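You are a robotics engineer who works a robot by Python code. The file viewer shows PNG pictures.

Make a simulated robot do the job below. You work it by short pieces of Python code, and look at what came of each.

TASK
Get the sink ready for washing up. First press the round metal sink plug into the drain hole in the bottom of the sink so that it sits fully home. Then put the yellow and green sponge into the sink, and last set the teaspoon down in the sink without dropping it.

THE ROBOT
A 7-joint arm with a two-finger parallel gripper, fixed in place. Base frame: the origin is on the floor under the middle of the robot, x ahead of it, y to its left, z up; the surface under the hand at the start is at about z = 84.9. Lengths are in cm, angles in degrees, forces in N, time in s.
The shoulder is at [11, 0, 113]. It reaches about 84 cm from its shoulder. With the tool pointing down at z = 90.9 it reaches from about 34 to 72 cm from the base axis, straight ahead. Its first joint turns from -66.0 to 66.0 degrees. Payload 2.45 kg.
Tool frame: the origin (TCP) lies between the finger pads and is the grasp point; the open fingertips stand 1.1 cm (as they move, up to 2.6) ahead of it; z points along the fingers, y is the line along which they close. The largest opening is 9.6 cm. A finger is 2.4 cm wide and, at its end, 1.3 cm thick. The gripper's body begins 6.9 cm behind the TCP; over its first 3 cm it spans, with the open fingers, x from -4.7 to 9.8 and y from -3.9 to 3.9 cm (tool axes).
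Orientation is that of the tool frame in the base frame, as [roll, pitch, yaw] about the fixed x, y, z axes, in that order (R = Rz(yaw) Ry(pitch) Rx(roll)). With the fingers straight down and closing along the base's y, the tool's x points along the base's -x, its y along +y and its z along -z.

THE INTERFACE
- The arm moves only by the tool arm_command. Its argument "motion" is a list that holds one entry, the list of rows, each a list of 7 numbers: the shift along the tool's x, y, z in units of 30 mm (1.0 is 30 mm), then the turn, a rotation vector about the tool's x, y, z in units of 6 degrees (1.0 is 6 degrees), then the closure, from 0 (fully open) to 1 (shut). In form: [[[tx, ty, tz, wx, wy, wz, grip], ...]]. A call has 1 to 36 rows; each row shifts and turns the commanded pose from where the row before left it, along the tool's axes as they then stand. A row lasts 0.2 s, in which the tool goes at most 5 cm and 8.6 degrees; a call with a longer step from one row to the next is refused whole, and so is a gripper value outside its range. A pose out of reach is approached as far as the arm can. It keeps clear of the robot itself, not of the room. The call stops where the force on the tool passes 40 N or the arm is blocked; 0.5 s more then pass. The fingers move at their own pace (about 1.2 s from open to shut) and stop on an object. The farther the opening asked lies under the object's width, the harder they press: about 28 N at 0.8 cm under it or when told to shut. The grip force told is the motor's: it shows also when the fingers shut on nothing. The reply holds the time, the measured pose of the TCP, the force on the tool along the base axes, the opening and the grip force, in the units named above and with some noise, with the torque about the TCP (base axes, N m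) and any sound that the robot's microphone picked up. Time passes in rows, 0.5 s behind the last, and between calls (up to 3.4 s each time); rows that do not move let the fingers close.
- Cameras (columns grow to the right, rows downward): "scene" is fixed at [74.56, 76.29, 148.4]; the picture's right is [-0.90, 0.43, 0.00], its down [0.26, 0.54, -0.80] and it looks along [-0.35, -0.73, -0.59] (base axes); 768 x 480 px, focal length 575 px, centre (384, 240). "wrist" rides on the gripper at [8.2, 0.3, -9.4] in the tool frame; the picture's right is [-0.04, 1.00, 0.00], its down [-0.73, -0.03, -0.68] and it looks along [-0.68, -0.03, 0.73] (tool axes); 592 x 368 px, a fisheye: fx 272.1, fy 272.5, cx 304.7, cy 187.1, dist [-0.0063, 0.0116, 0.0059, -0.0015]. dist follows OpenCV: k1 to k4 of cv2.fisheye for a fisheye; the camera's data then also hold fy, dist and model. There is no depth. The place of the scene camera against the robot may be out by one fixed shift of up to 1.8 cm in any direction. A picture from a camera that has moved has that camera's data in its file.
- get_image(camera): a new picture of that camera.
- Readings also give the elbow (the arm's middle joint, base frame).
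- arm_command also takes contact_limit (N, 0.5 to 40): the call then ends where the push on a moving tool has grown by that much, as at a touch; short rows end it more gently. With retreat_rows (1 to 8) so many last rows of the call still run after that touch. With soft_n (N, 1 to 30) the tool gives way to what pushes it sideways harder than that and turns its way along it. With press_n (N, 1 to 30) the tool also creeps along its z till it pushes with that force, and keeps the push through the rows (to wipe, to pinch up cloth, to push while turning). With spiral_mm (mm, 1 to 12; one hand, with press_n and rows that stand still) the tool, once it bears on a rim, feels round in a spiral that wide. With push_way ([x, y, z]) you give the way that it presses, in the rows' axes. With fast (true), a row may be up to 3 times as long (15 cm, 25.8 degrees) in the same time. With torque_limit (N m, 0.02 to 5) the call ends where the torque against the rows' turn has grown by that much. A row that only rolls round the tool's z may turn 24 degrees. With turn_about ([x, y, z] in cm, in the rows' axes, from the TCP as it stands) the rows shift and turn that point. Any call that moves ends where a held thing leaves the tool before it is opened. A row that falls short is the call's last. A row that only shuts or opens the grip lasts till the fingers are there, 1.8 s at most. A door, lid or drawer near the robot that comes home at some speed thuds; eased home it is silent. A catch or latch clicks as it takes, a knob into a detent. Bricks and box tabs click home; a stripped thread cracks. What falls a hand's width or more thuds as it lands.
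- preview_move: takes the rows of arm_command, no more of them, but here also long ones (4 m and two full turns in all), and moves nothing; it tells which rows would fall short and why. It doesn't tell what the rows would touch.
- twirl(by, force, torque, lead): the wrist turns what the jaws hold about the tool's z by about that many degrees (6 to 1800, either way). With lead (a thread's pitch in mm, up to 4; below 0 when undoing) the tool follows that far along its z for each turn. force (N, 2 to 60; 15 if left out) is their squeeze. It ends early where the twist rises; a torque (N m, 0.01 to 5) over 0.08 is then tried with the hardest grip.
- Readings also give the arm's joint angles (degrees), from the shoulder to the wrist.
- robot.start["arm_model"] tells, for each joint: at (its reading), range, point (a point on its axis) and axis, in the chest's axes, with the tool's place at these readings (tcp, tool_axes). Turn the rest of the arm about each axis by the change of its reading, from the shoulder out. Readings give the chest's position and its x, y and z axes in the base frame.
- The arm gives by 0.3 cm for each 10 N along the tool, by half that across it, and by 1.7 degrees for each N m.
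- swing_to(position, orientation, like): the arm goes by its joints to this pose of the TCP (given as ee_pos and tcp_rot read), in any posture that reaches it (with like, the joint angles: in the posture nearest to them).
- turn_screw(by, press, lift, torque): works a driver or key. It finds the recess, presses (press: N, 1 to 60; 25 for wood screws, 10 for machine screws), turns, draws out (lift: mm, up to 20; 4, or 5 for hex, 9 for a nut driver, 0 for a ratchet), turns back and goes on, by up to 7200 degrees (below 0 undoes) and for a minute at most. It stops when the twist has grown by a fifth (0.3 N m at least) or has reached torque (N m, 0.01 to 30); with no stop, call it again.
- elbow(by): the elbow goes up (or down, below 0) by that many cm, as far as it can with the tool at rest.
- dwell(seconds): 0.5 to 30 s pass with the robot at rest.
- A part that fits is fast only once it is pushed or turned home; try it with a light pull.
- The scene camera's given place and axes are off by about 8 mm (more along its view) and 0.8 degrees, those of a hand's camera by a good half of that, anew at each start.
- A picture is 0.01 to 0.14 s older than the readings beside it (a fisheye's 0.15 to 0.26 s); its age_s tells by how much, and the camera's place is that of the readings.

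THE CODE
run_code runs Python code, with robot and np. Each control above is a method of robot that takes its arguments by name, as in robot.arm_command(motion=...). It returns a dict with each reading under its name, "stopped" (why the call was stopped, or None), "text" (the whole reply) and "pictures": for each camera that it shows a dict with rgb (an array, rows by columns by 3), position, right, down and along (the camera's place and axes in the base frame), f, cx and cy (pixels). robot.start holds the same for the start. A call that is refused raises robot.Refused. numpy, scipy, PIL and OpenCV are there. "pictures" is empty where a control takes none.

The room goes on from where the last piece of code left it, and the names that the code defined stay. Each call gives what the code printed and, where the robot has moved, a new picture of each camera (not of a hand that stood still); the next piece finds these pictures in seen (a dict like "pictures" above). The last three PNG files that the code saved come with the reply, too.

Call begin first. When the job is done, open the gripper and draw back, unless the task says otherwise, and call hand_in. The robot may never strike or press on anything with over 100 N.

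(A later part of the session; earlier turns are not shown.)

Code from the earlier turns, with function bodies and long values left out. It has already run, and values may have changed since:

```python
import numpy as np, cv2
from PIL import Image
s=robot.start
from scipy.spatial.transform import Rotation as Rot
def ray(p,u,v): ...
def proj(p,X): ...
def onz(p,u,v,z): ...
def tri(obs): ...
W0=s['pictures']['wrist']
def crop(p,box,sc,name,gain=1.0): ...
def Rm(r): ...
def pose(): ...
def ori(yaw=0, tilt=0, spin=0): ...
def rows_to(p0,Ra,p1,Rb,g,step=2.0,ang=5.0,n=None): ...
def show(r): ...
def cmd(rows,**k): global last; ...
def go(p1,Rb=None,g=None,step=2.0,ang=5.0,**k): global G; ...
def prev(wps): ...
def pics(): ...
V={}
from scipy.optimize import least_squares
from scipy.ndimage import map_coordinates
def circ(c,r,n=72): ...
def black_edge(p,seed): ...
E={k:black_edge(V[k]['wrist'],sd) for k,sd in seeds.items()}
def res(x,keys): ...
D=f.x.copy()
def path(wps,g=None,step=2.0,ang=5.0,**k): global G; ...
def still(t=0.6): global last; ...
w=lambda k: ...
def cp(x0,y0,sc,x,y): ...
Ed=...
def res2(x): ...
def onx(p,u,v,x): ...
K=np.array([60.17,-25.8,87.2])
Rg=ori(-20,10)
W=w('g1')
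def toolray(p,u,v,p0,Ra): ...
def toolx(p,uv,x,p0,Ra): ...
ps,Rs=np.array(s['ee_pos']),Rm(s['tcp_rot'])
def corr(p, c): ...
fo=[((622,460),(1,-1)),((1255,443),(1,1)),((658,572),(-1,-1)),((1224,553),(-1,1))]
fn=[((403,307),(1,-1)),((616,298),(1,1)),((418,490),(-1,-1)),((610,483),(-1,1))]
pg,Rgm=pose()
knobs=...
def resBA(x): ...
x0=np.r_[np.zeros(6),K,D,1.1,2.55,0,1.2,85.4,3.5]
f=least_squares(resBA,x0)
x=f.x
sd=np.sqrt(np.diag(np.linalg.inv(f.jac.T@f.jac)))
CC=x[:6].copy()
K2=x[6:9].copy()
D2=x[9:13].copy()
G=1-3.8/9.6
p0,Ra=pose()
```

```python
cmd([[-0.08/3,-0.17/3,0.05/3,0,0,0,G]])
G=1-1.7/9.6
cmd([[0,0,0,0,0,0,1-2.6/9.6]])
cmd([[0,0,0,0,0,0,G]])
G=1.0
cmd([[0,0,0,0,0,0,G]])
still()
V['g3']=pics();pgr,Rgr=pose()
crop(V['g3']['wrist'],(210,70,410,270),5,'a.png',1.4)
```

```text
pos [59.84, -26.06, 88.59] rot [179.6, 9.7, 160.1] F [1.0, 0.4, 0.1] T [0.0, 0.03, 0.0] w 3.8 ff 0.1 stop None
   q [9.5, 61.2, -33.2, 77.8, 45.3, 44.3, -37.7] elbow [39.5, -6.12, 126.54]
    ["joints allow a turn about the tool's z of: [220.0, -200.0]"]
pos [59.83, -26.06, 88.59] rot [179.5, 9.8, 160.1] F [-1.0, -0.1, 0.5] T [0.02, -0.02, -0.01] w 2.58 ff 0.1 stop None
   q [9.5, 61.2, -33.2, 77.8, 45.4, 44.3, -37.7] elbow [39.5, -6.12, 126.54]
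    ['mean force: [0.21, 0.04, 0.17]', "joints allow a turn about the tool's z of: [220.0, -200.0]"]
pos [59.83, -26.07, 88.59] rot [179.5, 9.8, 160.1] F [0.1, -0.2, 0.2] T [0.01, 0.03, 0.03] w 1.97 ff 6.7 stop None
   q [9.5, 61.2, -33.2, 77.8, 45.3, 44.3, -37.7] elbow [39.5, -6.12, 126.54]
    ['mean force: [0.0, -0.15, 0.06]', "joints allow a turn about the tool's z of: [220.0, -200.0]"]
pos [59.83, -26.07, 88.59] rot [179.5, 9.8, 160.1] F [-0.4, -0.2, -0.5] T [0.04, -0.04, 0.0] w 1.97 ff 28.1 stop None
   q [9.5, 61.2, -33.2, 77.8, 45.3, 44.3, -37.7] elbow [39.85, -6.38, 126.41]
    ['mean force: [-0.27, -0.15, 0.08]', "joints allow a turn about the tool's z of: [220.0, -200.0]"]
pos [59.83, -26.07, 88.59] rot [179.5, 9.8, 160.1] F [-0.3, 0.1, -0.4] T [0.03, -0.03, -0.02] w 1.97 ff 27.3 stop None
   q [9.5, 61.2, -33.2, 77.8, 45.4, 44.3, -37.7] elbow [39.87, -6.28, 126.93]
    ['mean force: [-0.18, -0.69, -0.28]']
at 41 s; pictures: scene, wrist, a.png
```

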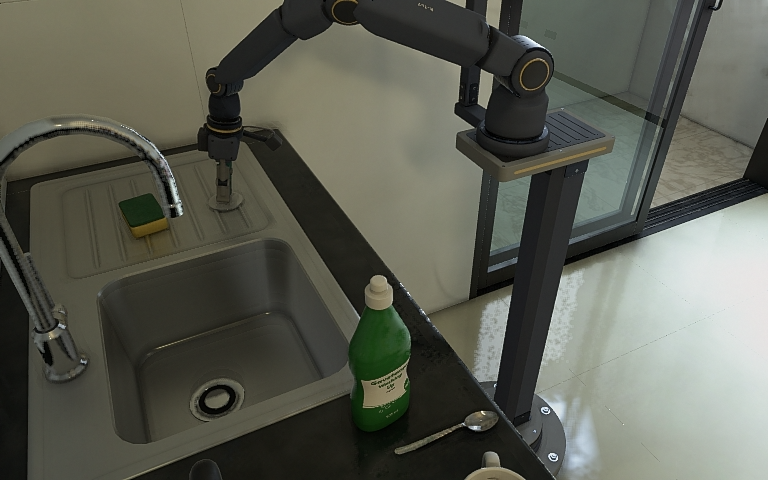

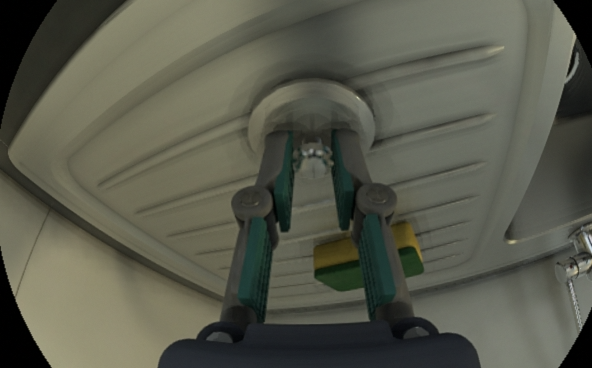

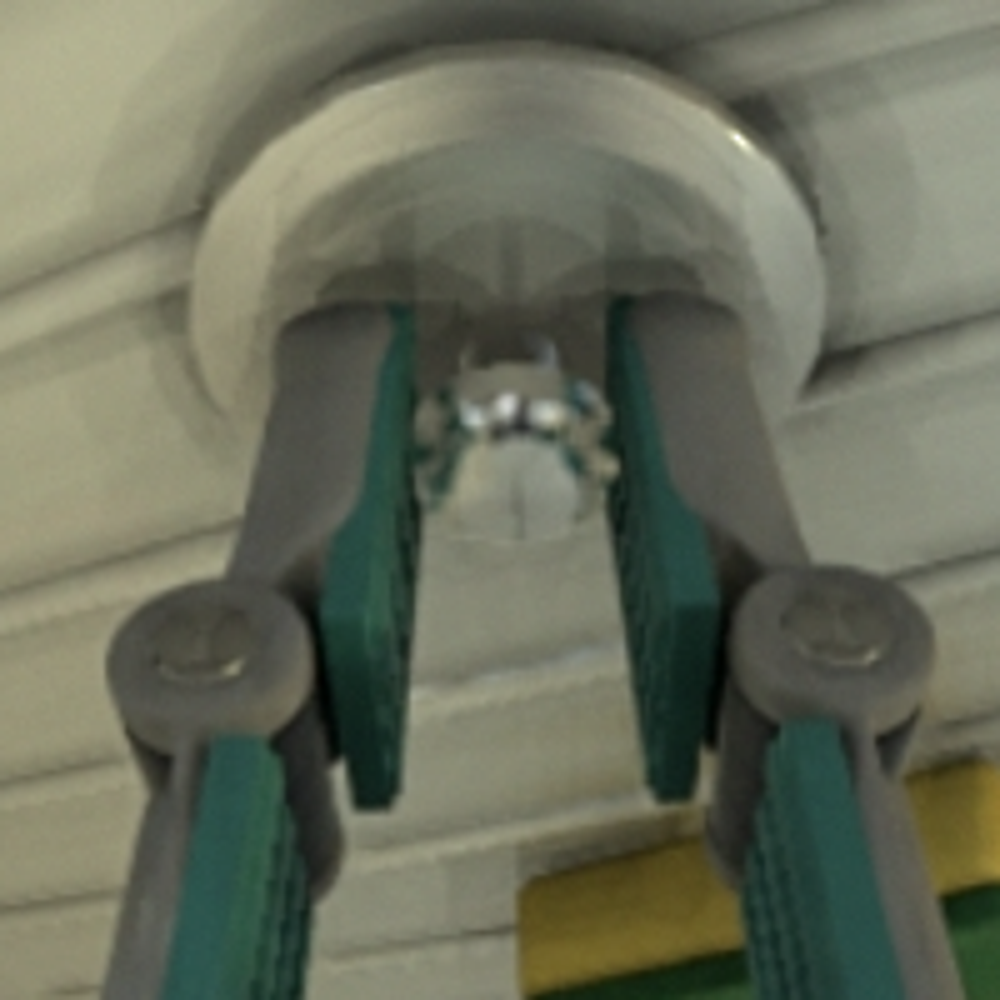

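```python
Kt=Rgr.T@(K2-pgr);print('knob in tool',Kt)
go(pgr+[0,0,2],Rgr,step=0.5)
go(pgr+[-2,3,9],Rgr,step=1.5)
still()
V['g4']=pics()
crop(V['g4']['wrist'],(210,70,410,270),5,'a.png',1.4)
crop(V['g4']['scene'],(180,120,280,220),9,'b.png',1.6)
```

```text
knob in tool [0.05 0.01 1.48]
pos [59.81, -26.02, 90.58] rot [179.5, 9.8, 160.1] F [-1.1, 0.3, 0.1] T [0.01, -0.01, -0.03] w 1.97 ff 27.1 stop None
   q [9.0, 59.1, -34.1, 78.1, 44.1, 46.1, -36.8] elbow [39.32, -5.69, 127.71]
    ["joints allow a turn about the tool's z of: [220.0, -200.0]"]
pos [57.6, -23.15, 97.73] rot [179.5, 9.7, 160.2] F [0.4, -0.5, 0.0] T [0.02, 0.01, -0.01] w 1.97 ff 27.6 stop None
   q [2.1, 47.9, -39.2, 86.9, 40.8, 49.5, -34.9] elbow [36.54, -2.59, 132.8]
    ["joints allow a turn about the tool's z of: [220.0, -200.0]"]
pos [57.64, -23.2, 97.61] rot [179.5, 9.6, 160.2] F [0.9, -0.2, -0.9] T [-0.01, 0.01, 0.01] w 1.97 ff 27.6 stop None
   q [2.1, 48.0, -39.2, 86.8, 40.8, 49.5, -34.9] elbow [36.54, -2.59, 132.8]
    ['mean force: [0.0, -0.19, -0.54]']
at 44 s; pictures: scene, wrist, a.png, b.png
```

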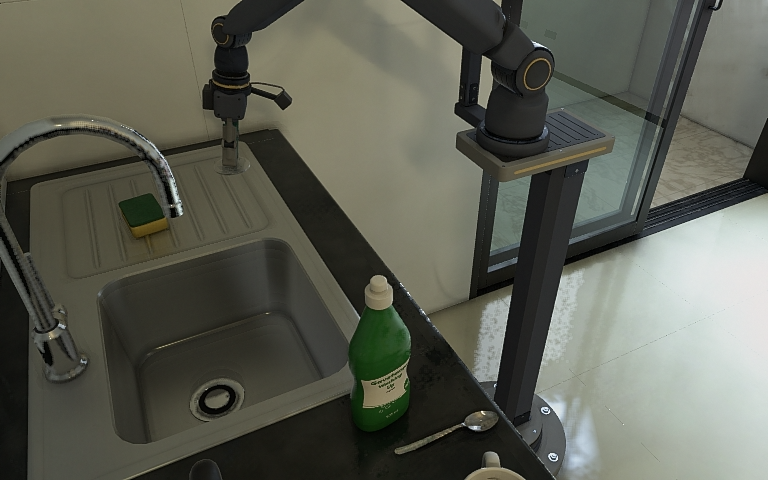

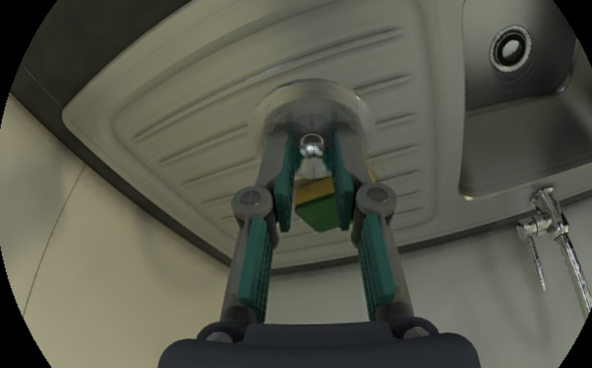

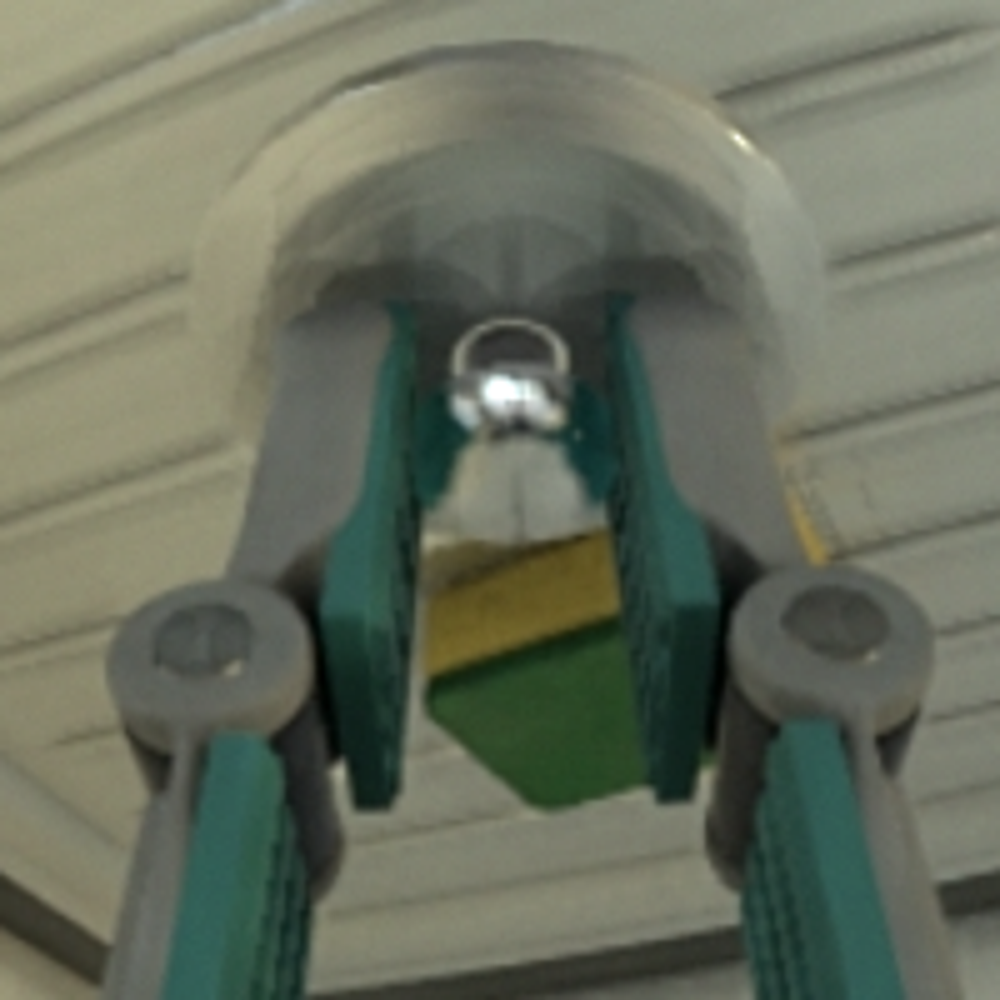

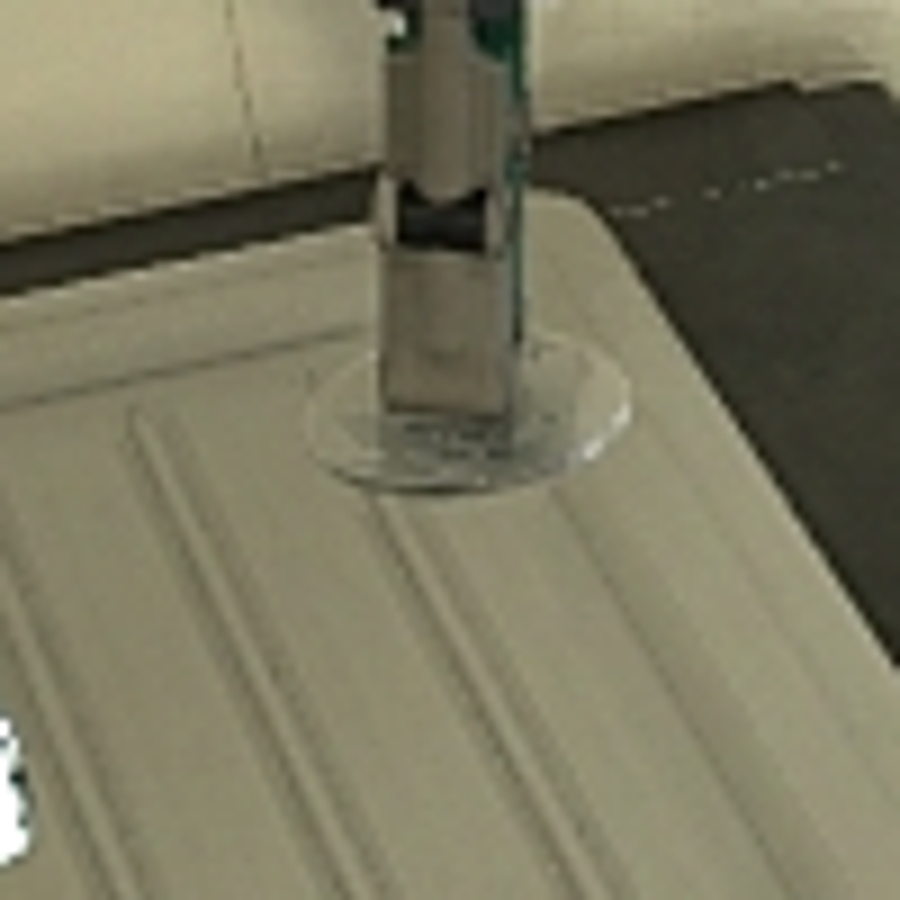

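```python
Rlev=Rot.from_euler('z',20,degrees=True).as_matrix()@Rgr
Rshow=Rot.from_rotvec(np.radians(42)*np.array([0.95,0.3,0])/np.hypot(.95,.3)).as_matrix()@Rlev
prev([([50,0,104],Rlev),([48,4,108],Rshow)])
path([([50,0,104],Rlev),([48,4,108],Rshow)])
still()
V['u']=pics()
p0,Ra=pose();uv=proj(V['u']['scene'],p0+Ra@Kt)[0].astype(int);print(uv)
crop(V['u']['scene'],(uv[0]-45,uv[1]-40,uv[0]+45,uv[1]+40),11,'b.png',1.6)
```

```text
8 every row is in reach
pos [48.25, 4.14, 107.82] rot [139.5, -4.1, 177.6] F [0.4, 0.1, -0.4] T [0.0, -0.03, 0.02] w 1.97 ff 27.6 stop None
   q [-11.4, 25.6, -32.7, 108.6, 51.7, 77.9, -41.8] elbow [26.98, 1.63, 141.11]
    ["joints allow a turn about the tool's z of: [230.0, -140.0]"]
pos [48.26, 4.12, 107.79] rot [139.6, -4.0, 177.7] F [-0.3, 0.5, -1.0] T [-0.02, 0.0, -0.01] w 1.97 ff 28.0 stop None
   q [-11.5, 25.6, -32.7, 108.6, 51.7, 77.8, -41.8] elbow [26.98, 1.63, 141.11]
    ['mean force: [-0.14, -0.01, -0.44]']
[336 164]
at 50 s; pictures: scene, wrist, b.png
```

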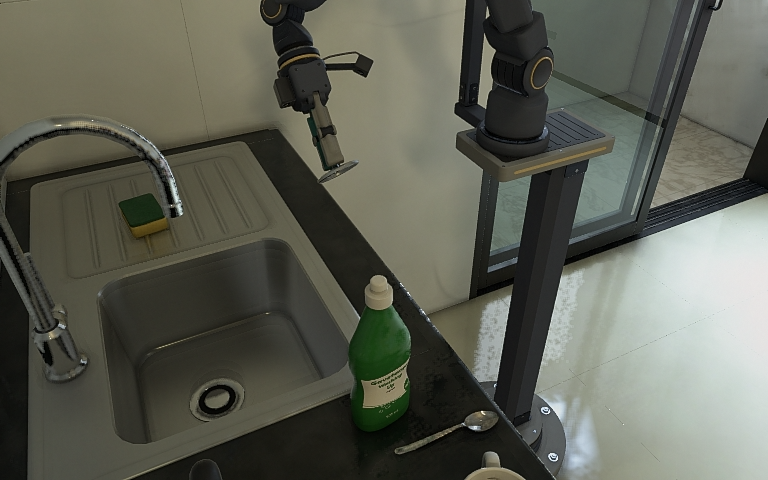

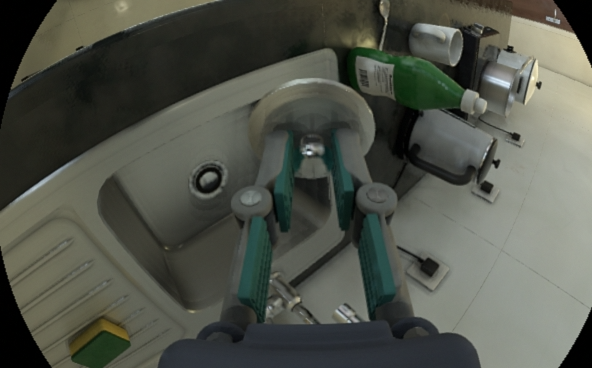

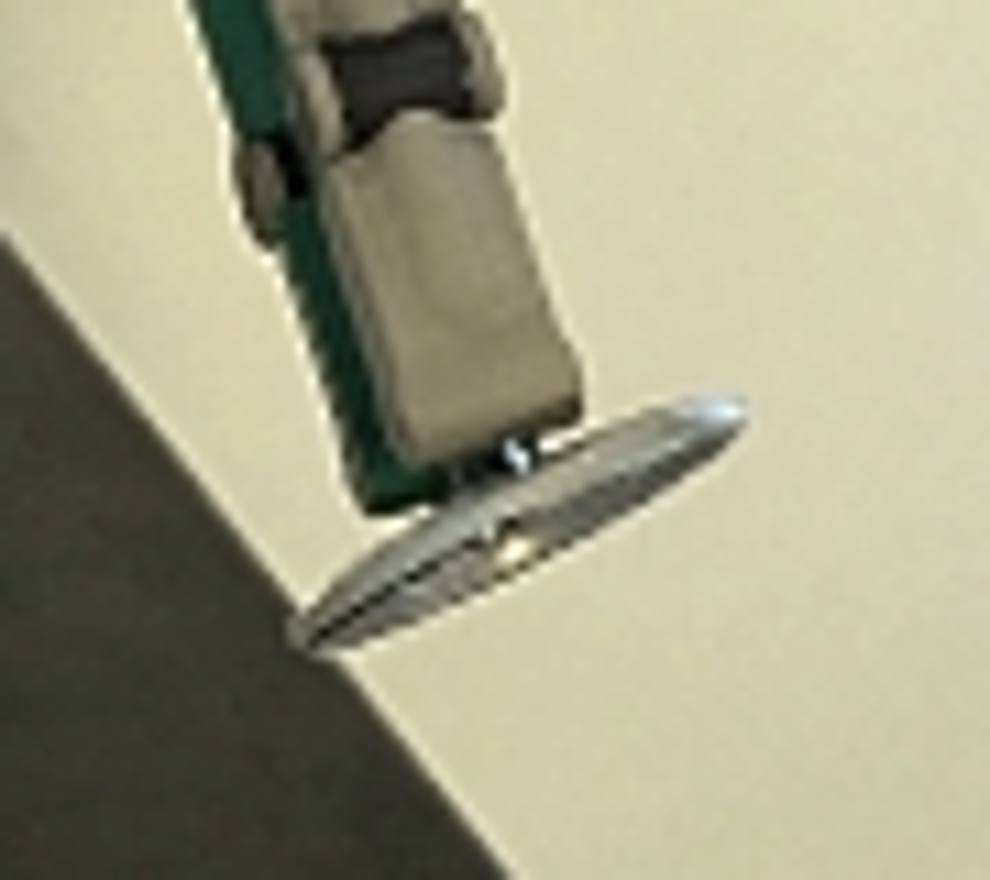

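```python
def ring_edge(p,Dd,n=48,lo_=0.75,hi_=1.25):
    g=p['rgb'].astype(float).mean(2);pts=[]
    for a in np.linspace(0,2*np.pi,n,endpoint=False):
        t=np.linspace(lo_,hi_,101)*Dd[3]
        uv=proj(p,np.c_[Dd[0]+t*np.cos(a),Dd[1]+t*np.sin(a),np.full(101,Dd[2])])
        pr=map_coordinates(g,[uv[:,1],uv[:,0]],order=1)
        i0=np.argmin(pr[:60]);lo=pr[i0];hi=pr[i0:].max()
        j=i0+np.argmax(pr[i0:]>lo+min(0.5*(hi-lo),25))
        pts.append(uv[j])
    return np.array(pts)
E2={}
tiles=[]
for k in['d1','d3','d4','d5','p1','g1','g4','u']:
    pc=corr(w(k),CC);E2[k]=ring_edge(pc,D2)
    P=np.array([onz(pc,u,v,D2[2]) for u,v in E2[k]])
    ff=least_squares(lambda y:np.hypot(P[:,0]-y[0],P[:,1]-y[1])-y[2],[72,7.5,3],loss='soft_l1',f_scale=0.05);print(k,ff.x,ff.fun.std().round(3))
def res3(x):
    out=[]
    for k in E2:
        pc=corr(w(k),CC);P=np.array([onz(pc,u,v,x[2]) for u,v in E2[k]]);out.append((np.hypot(P[:,0]-x[0],P[:,1]-x[1])-x[3])*20/np.linalg.norm(pc['position']-x[:3]))
    return np.concatenate(out)
f=least_squares(res3,D2,loss='soft_l1',f_scale=0.1);print(f.x);D3=f.x.copy()
path([([52,4,102],Rlev),([57,6,96],Rlev),([63,7,88],Rlev),([68,7.4,83],Rlev)])
still()
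V['i1']=pics()
```

```text
d1 [72.29  7.41  2.98] 0.025
d3 [72.38  7.36  3.01] 0.014
d4 [72.46  7.36  3.04] 0.019
d5 [72.3   7.46  3.  ] 0.018
p1 [72.58  7.5   2.97] 0.066
g1 [72.56  7.34  3.02] 0.106
g4 [72.62  7.46  3.02] 0.028
u [72.25  7.27  2.93] 0.036
[72.4   7.41 68.27  3.01]
pos [68.02, 7.46, 82.8] rot [179.5, 9.8, -179.6] F [1.0, -0.7, -0.6] T [0.02, 0.0, 0.05] w 1.97 ff 27.2 stop None
   q [-23.0, 70.6, -29.2, 67.7, 40.7, 41.3, -16.1] elbow [40.39, 10.79, 121.36]
    ["joints allow a turn about the tool's z of: [200.0, -210.0]"]
pos [68.01, 7.48, 82.82] rot [179.5, 9.8, -179.5] F [0.6, 0.0, -1.4] T [0.0, -0.05, 0.0] w 1.97 ff 28.3 stop None
   q [-23.0, 70.5, -29.2, 67.8, 40.7, 41.2, -16.2] elbow [40.31, 10.95, 121.55]
    ['mean force: [-0.06, 0.06, -0.35]']
at 55 s; pictures: scene, wrist
```

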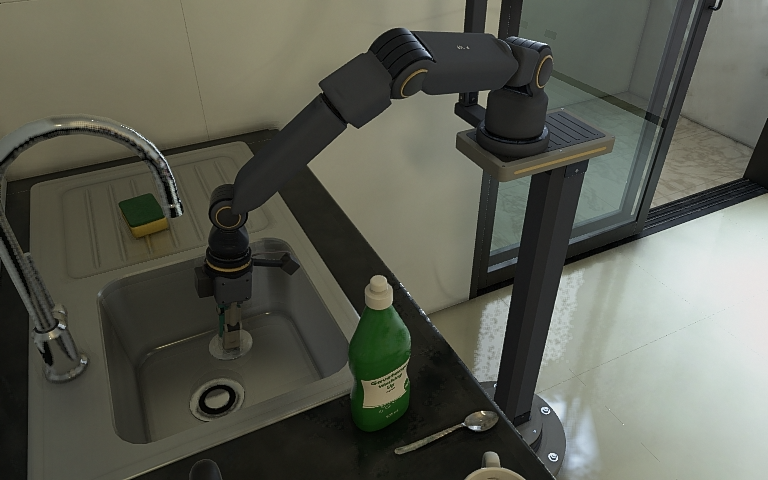

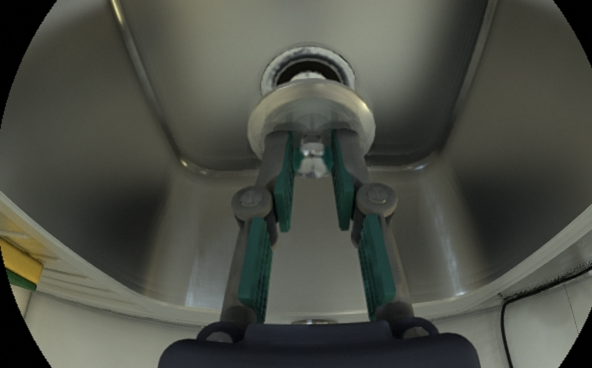

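```python
def knob_to(X,R=None,**k):
    R=Rlev if R is None else R
    return go(np.array(X)-R@Kt,R,**k)
def knob_now():
    p0,Ra=pose();return p0+Ra@Kt
prev([(np.array([72.4,7.41,69.5])-Rlev@Kt,Rlev)])
knob_to([71.5,7.41,77.5],contact_limit=6)
knob_to([72.4,7.41,72.6],step=1.0,contact_limit=4)
still();print(knob_now())
V['i2']=pics()
def overlay(p,box,sc,name,curves,gain=1.4):
    im=np.clip(p['rgb'].astype(float)*gain,0,255).astype(np.uint8);x0,y0,x1,y1=box
    im=np.array(Image.fromarray(im[y0:y1,x0:x1]).resize(((x1-x0)*sc,(y1-y0)*sc),Image.BICUBIC))
    for P,col in curves:
        for u,v in proj(p,P): cv2.circle(im,(int((u+0.5-x0)*sc),int((v+0.5-y0)*sc)),2,col,-1)
    Image.fromarray(im).save(name)
kk=knob_now()
overlay(corr(w('i2'),CC),(210,30,410,210),6,'a.png',[(circ(D3,3.01),(255,0,0)),(circ(D3,4.42),(255,255,0)),(circ(kk-[0,0,1.75],3.41),(0,255,255))])
crop(V['i2']['scene'],(170,350,270,440),10,'b.png',1.7)
```

```text
3 every row is in reach
pos [71.27, 7.44, 79.12] rot [179.8, 9.9, -179.8] F [0.0, -0.9, -0.7] T [0.0, 0.02, 0.02] w 1.97 ff 28.1 stop None
   q [-19.6, 81.4, -30.2, 50.8, 39.5, 45.8, -10.3] elbow [41.77, 9.65, 115.5]
    ["joints allow a turn about the tool's z of: [190.0, -190.0]"]
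pos [72.22, 7.04, 73.87] rot [179.7, 9.9, -179.8] F [0.2, -0.2, -0.5] T [0.01, 0.04, 0.03] w 1.97 ff 27.6 stop None
   q [-16.2, 91.9, -30.4, 36.8, 38.5, 47.4, -6.0] elbow [42.1, 7.7, 109.81]
    ["joints allow a turn about the tool's z of: [180.0, -180.0]"]
pos [72.23, 7.08, 73.91] rot [179.7, 9.9, -179.8] F [-0.6, 0.0, -0.6] T [-0.01, 0.0, 0.02] w 1.97 ff 27.8 stop None
   q [-16.2, 91.8, -30.4, 36.9, 38.6, 47.4, -6.1] elbow [42.1, 7.7, 109.81]
    ['mean force: [-0.18, 0.15, -0.59]']
[72.43  7.1  72.45]
at 61 s; pictures: scene, wrist, a.png, b.png
```

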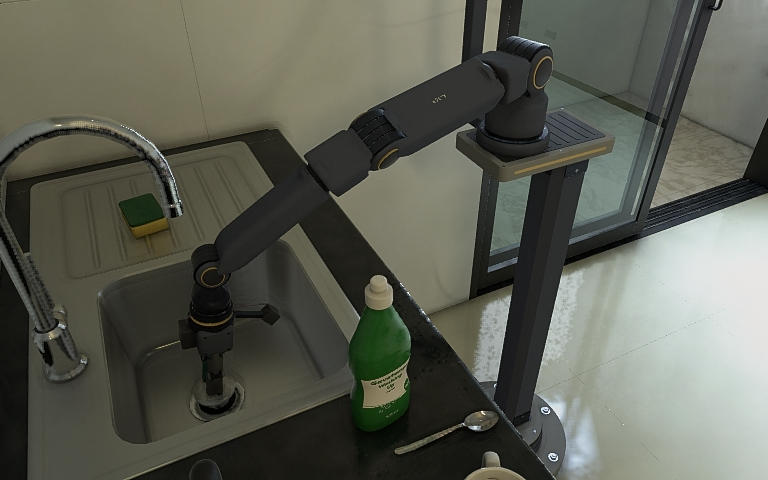

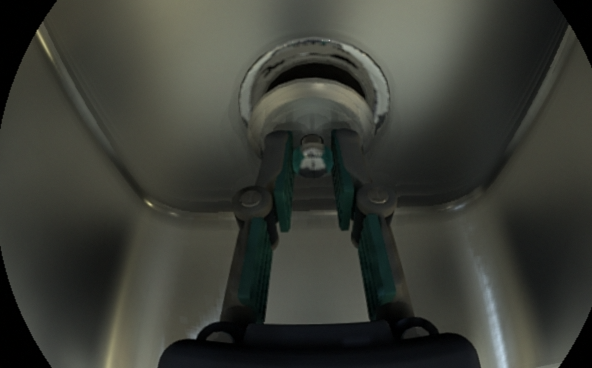

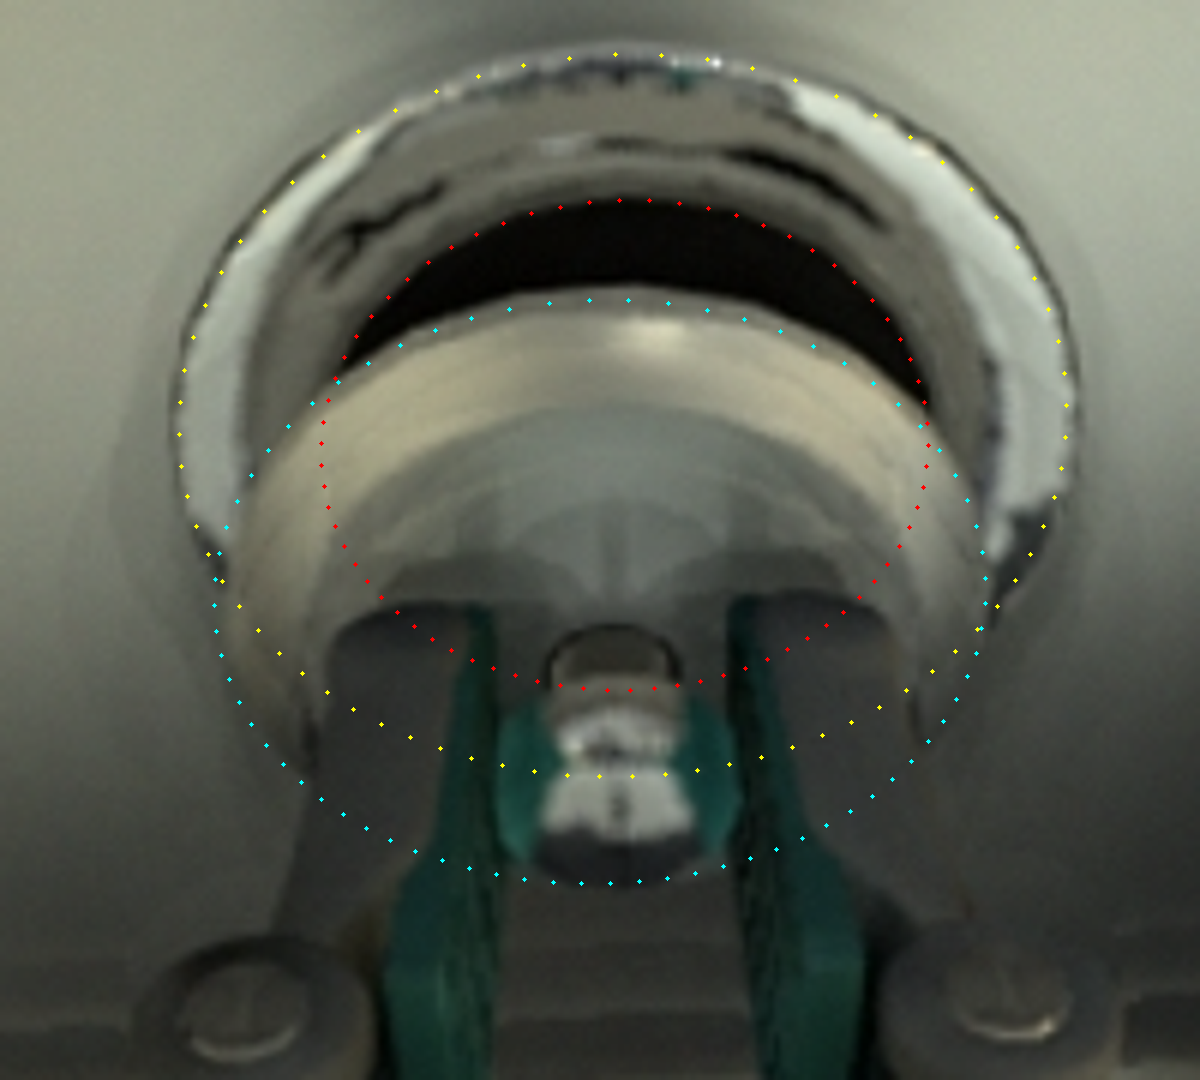

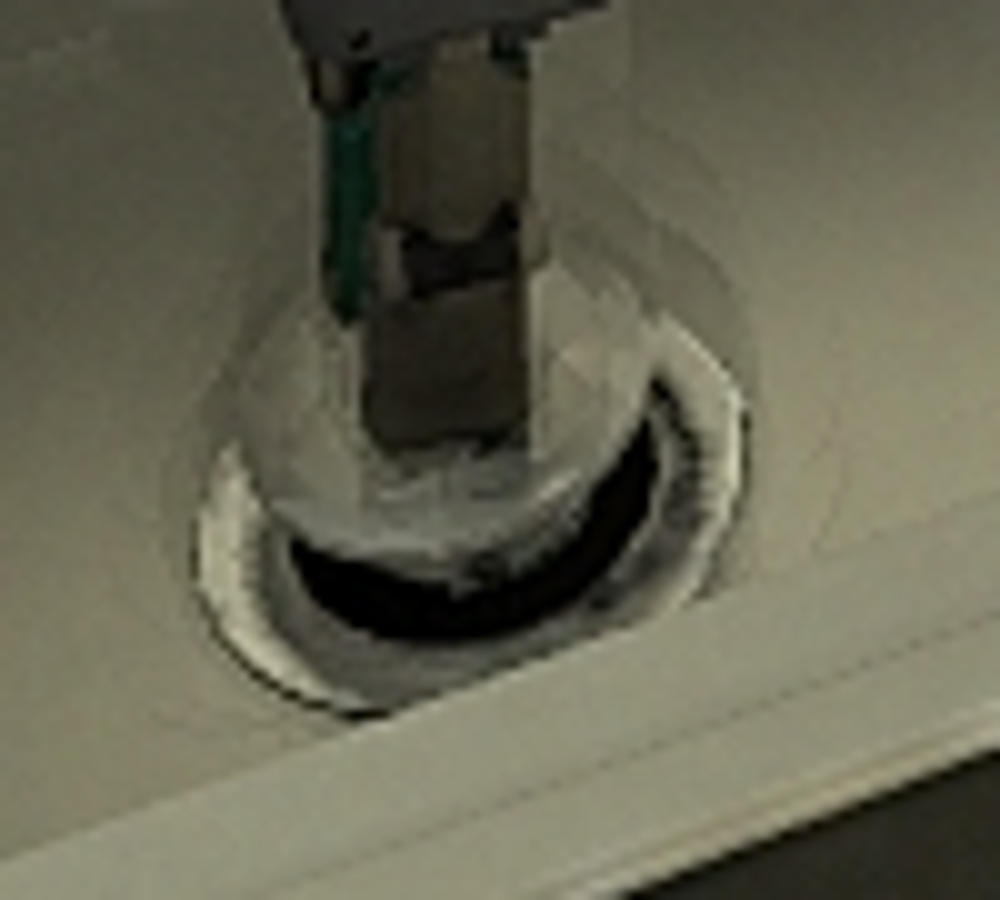

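```python
knob_to([72.4,7.38,71.6],step=0.4,contact_limit=3);still();print(knob_now())
knob_to([72.4,7.38,71.2],step=0.2,contact_limit=3);still();print(knob_now())
knob_to([72.4,7.38,69.6],step=0.1,contact_limit=3);still();print(knob_now())
V['i3']=pics()
kk=knob_now()
overlay(corr(w('i3'),CC),(210,30,410,210),6,'a.png',[(circ(D3,4.42),(255,255,0))])
crop(V['i3']['scene'],(170,350,270,440),10,'b.png',1.7)
```

```text
pos [72.15, 7.34, 73.15] rot [179.6, 9.5, 179.7] F [-0.3, 0.7, -0.1] T [-0.03, 0.02, -0.01] w 1.97 ff 28.0 stop None
   q [-15.9, 93.5, -30.5, 34.5, 38.4, 48.0, -4.7] elbow [42.23, 7.34, 108.78]
    ["joints allow a turn about the tool's z of: [180.0, -180.0]"]
pos [72.15, 7.34, 73.18] rot [179.5, 9.6, 179.7] F [-0.6, -0.5, 0.3] T [-0.03, 0.0, -0.01] w 1.97 ff 27.8 stop None
   q [-15.9, 93.4, -30.5, 34.6, 38.4, 48.0, -4.7] elbow [42.23, 7.34, 108.78]
    ['mean force: [0.39, -0.01, -0.34]']
[72.35  7.36 71.72]
pos [72.16, 7.48, 72.75] rot [179.1, 9.8, -179.9] F [-0.6, -0.5, 0.0] T [0.02, -0.01, 0.04] w 1.97 ff 27.4 stop None
   q [-15.5, 94.3, -30.1, 33.6, 38.5, 47.7, -5.2] elbow [42.11, 7.27, 108.25]
    ["joints allow a turn about the tool's z of: [180.0, -180.0]"]
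pos [72.16, 7.48, 72.73] rot [179.1, 9.8, -179.9] F [0.5, 0.0, -0.4] T [0.02, 0.01, -0.01] w 1.97 ff 27.9 stop None
   q [-15.5, 94.3, -30.1, 33.6, 38.5, 47.7, -5.2] elbow [42.11, 7.27, 108.25]
    ['mean force: [0.42, -0.1, -0.43]']
[72.36  7.52 71.27]
pos [72.33, 7.27, 71.73] rot [179.6, 9.7, -179.9] F [-0.5, 0.4, -0.2] T [-0.02, 0.03, 0.02] w 1.97 ff 27.5 stop stopped in row 11: the force on the tool changed by as much as was asked; the commanded pose now lies on the row's line, as far along as the tool got
   q [-14.6, 97.1, -30.9, 28.9, 37.7, 49.2, -3.2] elbow [42.07, 6.47, 106.52]
    ["joints allow a turn about the tool's z of: [180.0, -180.0]", "stopped in row 11: the force on the tool changed by as much as was asked; the commanded pose now lies on the row's line, as far along as the tool got"]
pos [72.36, 7.48, 71.78] rot [179.6, 9.7, -179.9] F [0.3, -0.6, -0.6] T [-0.03, -0.01, -0.04] w 1.97 ff 27.9 stop None
   q [-14.5, 97.3, -31.0, 28.4, 37.6, 49.4, -2.9] elbow [41.98, 7.01, 106.41]
    ['mean force: [-0.12, -0.41, 0.47]']
[72.56  7.5  70.32]
at 67 s; pictures: scene, wrist, a.png, b.png
```

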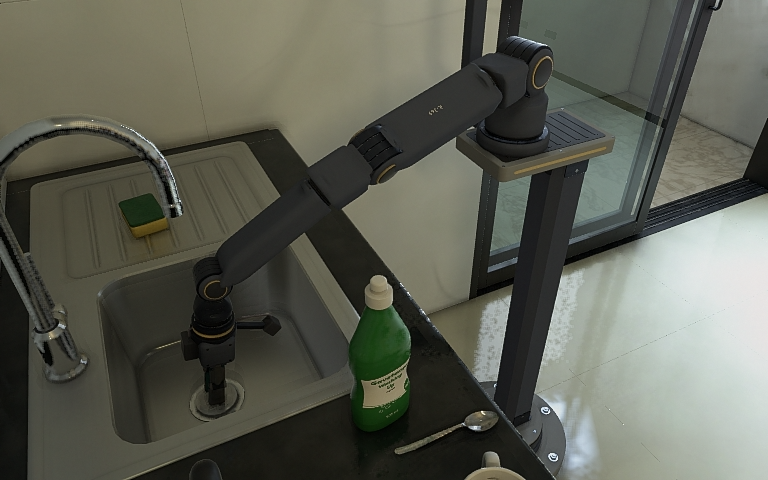

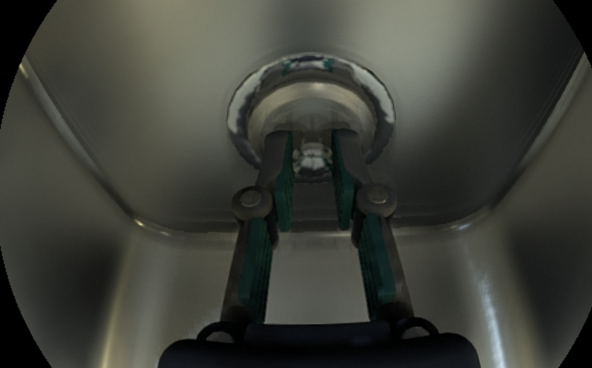

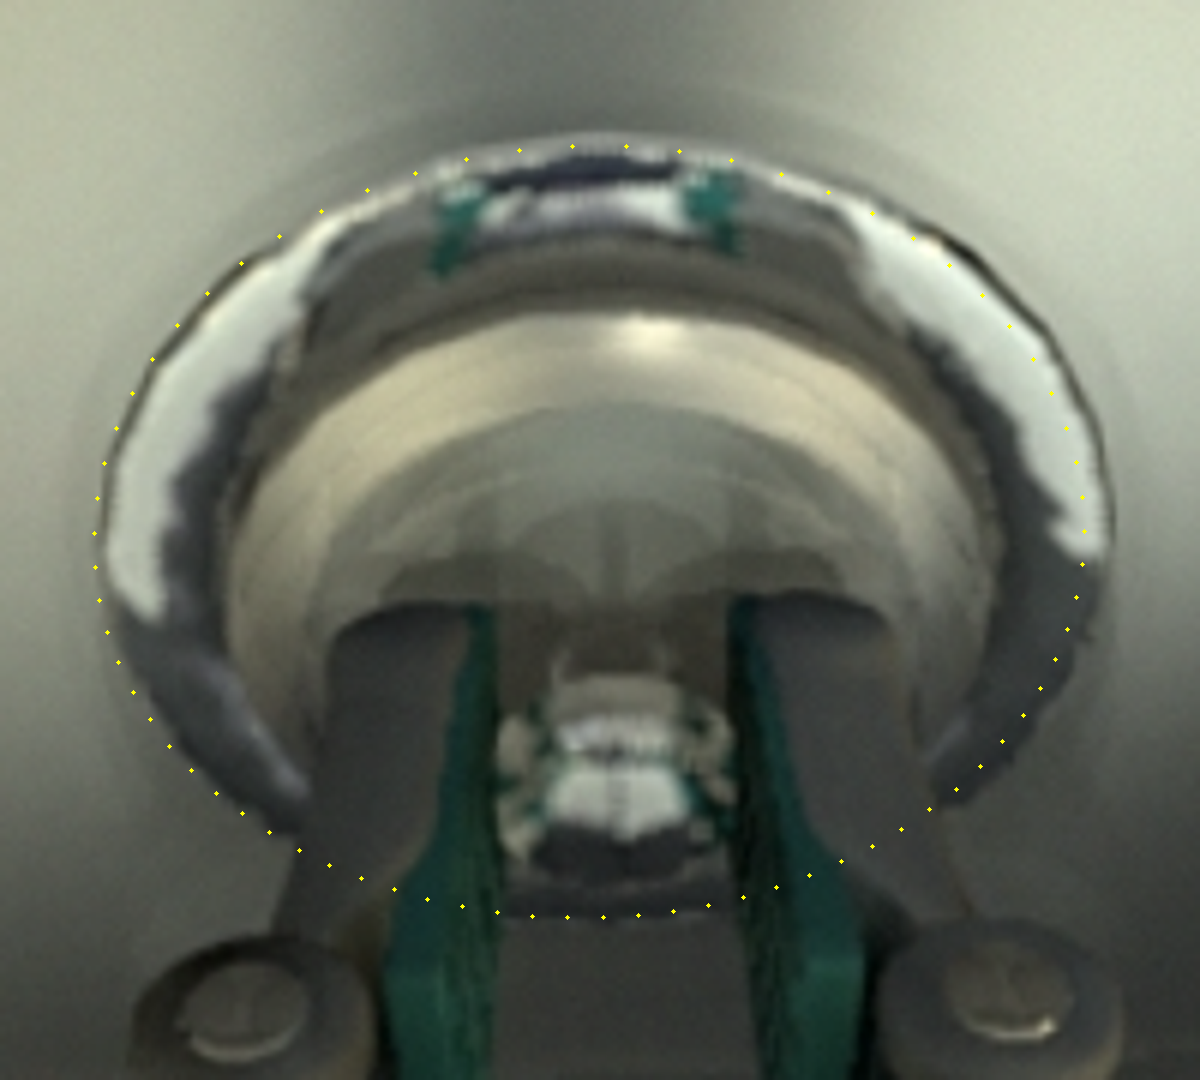

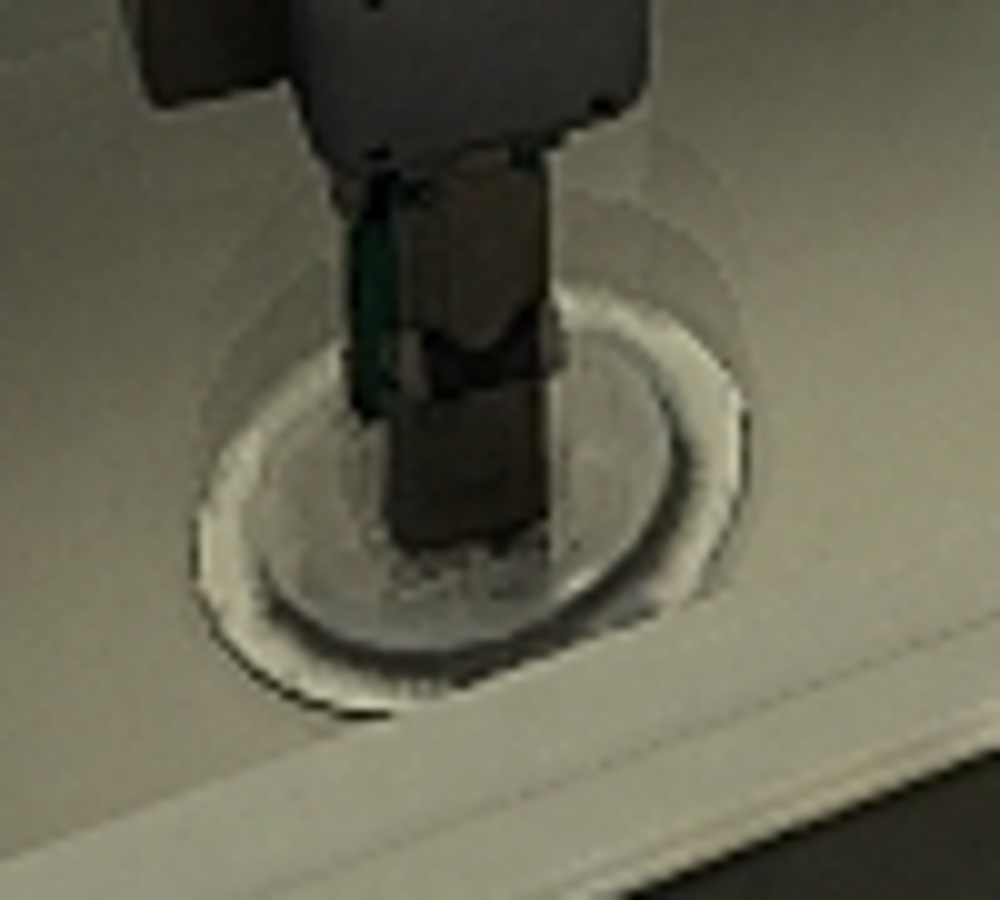

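```python
p0,Ra=pose();way=[float(v) for v in Ra.T@np.array([0,0,-1.])]
cmd([[0,0,0,0,0,0,1]]*12,press_n=12,push_way=way,soft_n=3);print(knob_now())
still();print(knob_now())
V['i4']=pics()
overlay(corr(w('i4'),CC),(210,30,410,210),6,'a.png',[(circ(D3,4.42),(255,255,0))])
crop(V['i4']['scene'],(170,350,270,440),10,'b.png',1.7)
```

```text
pos [72.4, 7.51, 71.76] rot [179.6, 9.9, -179.7] F [-2.1, 0.2, 13.9] T [0.0, 0.0, 0.03] w 1.97 ff 28.3 stop None
   q [-14.7, 97.1, -30.8, 29.0, 37.6, 48.7, -3.2] elbow [41.97, 6.5, 106.51]
    ['mean force: [-1.67, -0.19, 10.73]', "joints allow a turn about the tool's z of: [180.0, -180.0]"]
[72.6   7.53 70.3 ]
pos [72.4, 7.51, 71.76] rot [179.6, 9.9, -179.7] F [-1.6, -0.1, 13.7] T [-0.07, 0.03, -0.01] w 1.97 ff 27.5 stop None
   q [-14.7, 97.1, -30.8, 29.0, 37.6, 48.7, -3.2] elbow [41.97, 6.5, 106.51]
    ['mean force: [-1.57, -0.49, 13.36]']
[72.6   7.53 70.3 ]
at 70 s; pictures: scene, wrist, a.png, b.png
```

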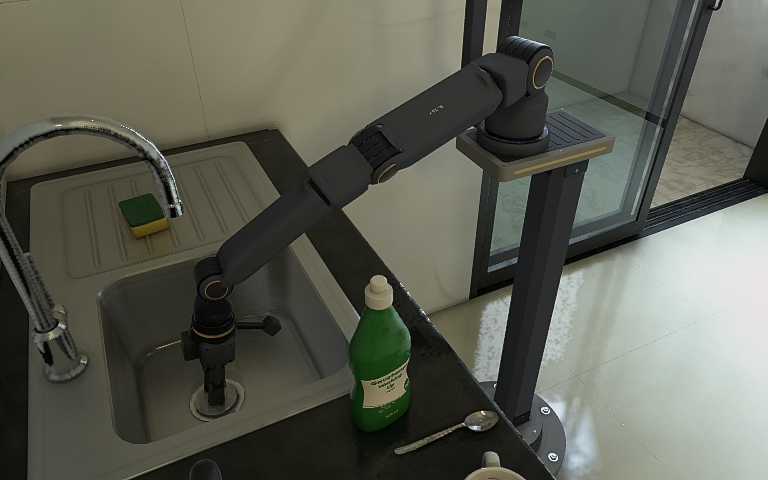

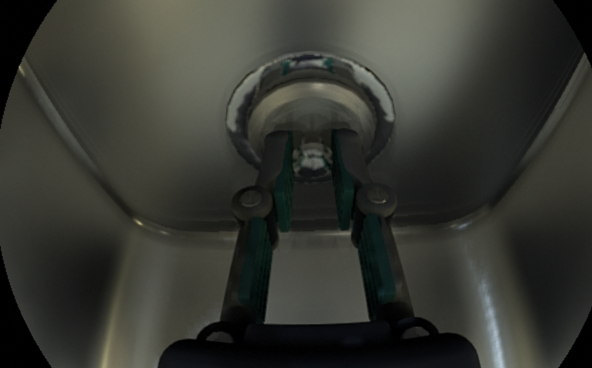

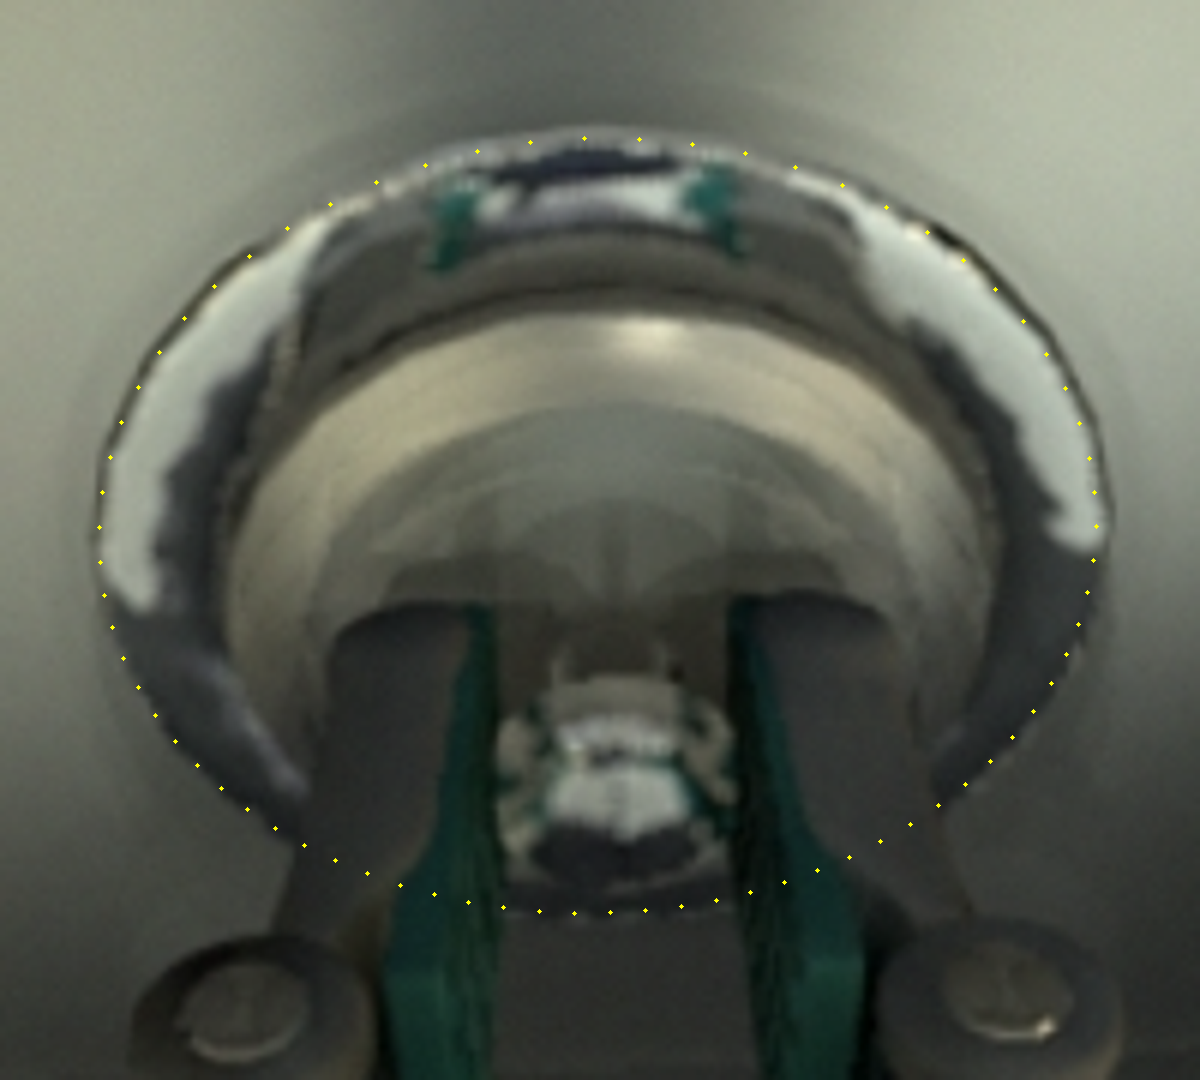

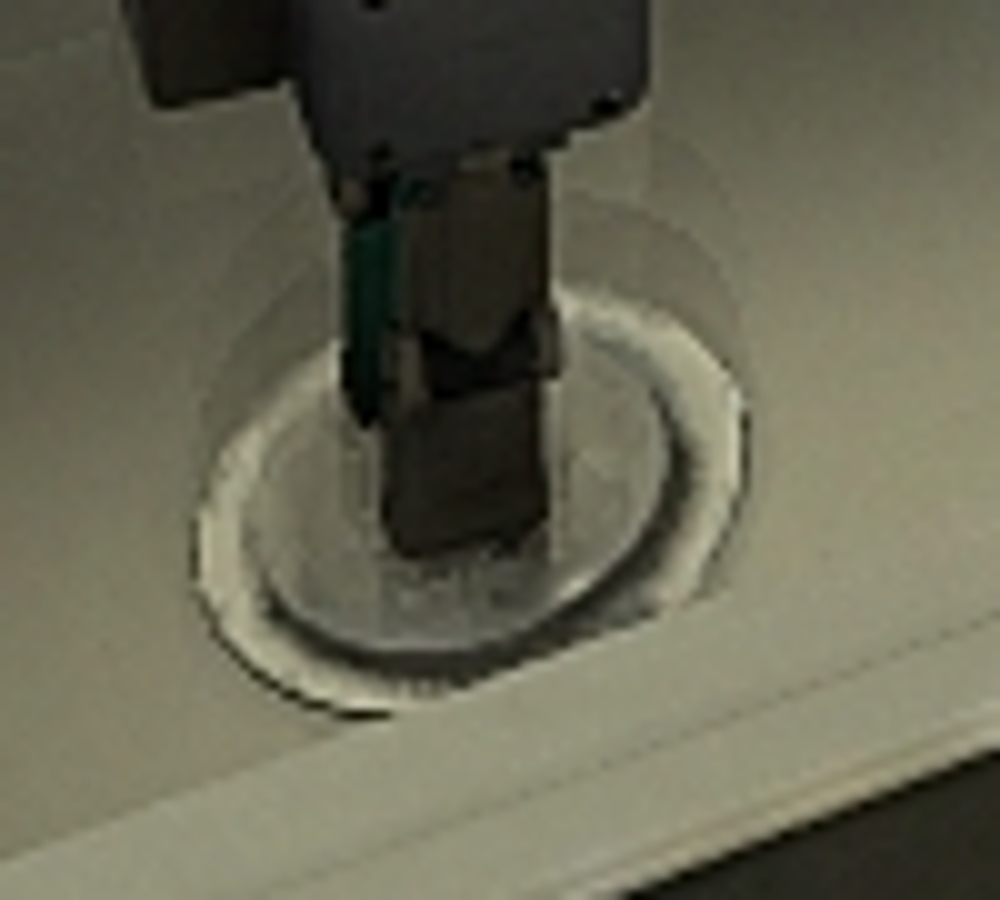

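```python
pc=corr(w('i4'),CC)
def fitc(pc,pts,z):
    P=np.array([onz(pc,u,v,z) for u,v in pts])
    ff=least_squares(lambda y:np.hypot(P[:,0]-y[0],P[:,1]-y[1])-y[2],[72,7.5,3.5]);return ff.x,ff.fun.std().round(3)
fl=[cp(210,30,6,*q) for q in[(96,520),(1115,510),(605,124),(605,914),(235,255),(955,240),(160,725),(1060,700),(290,835),(950,808)]]
pl=[cp(210,30,6,*q) for q in[(222,600),(1000,560),(610,315),(320,412),(900,400),(245,700),(975,680)]]
for z in(68.15,68.27,68.4): print('flange',z,fitc(pc,fl,z))
for z in(68.4,68.55,68.7): print('plug',z,fitc(pc,pl,z))
Sx=V['i4']['scene']
fl=[cp(170,350,10,*q) for q in[(193,545),(748,420),(370,718),(240,660),(725,570),(620,290),(235,440)]]
pl=[cp(170,350,10,*q) for q in[(245,520),(672,440),(410,652),(290,610),(620,560),(610,335),(300,410)]]
print('scene flange',fitc(Sx,fl,68.27));print('scene plug',fitc(Sx,pl,68.55))
crop(w('i4'),(210,30,410,210),6,'a.png',1.8)
```

```text
flange 68.15 (array([72.47,  7.48,  4.55]), np.float64(0.032))
flange 68.27 (array([72.37,  7.48,  4.5 ]), np.float64(0.031))
flange 68.4 (array([72.26,  7.48,  4.45]), np.float64(0.031))
plug 68.4 (array([72.82,  7.5 ,  3.46]), np.float64(0.037))
plug 68.55 (array([72.68,  7.5 ,  3.41]), np.float64(0.036))
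plug 68.7 (array([72.55,  7.49,  3.36]), np.float64(0.036))
scene flange (array([72.99,  7.31,  4.65]), np.float64(0.071))
scene plug (array([73.18,  7.07,  3.53]), np.float64(0.045))
at 70 s; pictures: a.png
```

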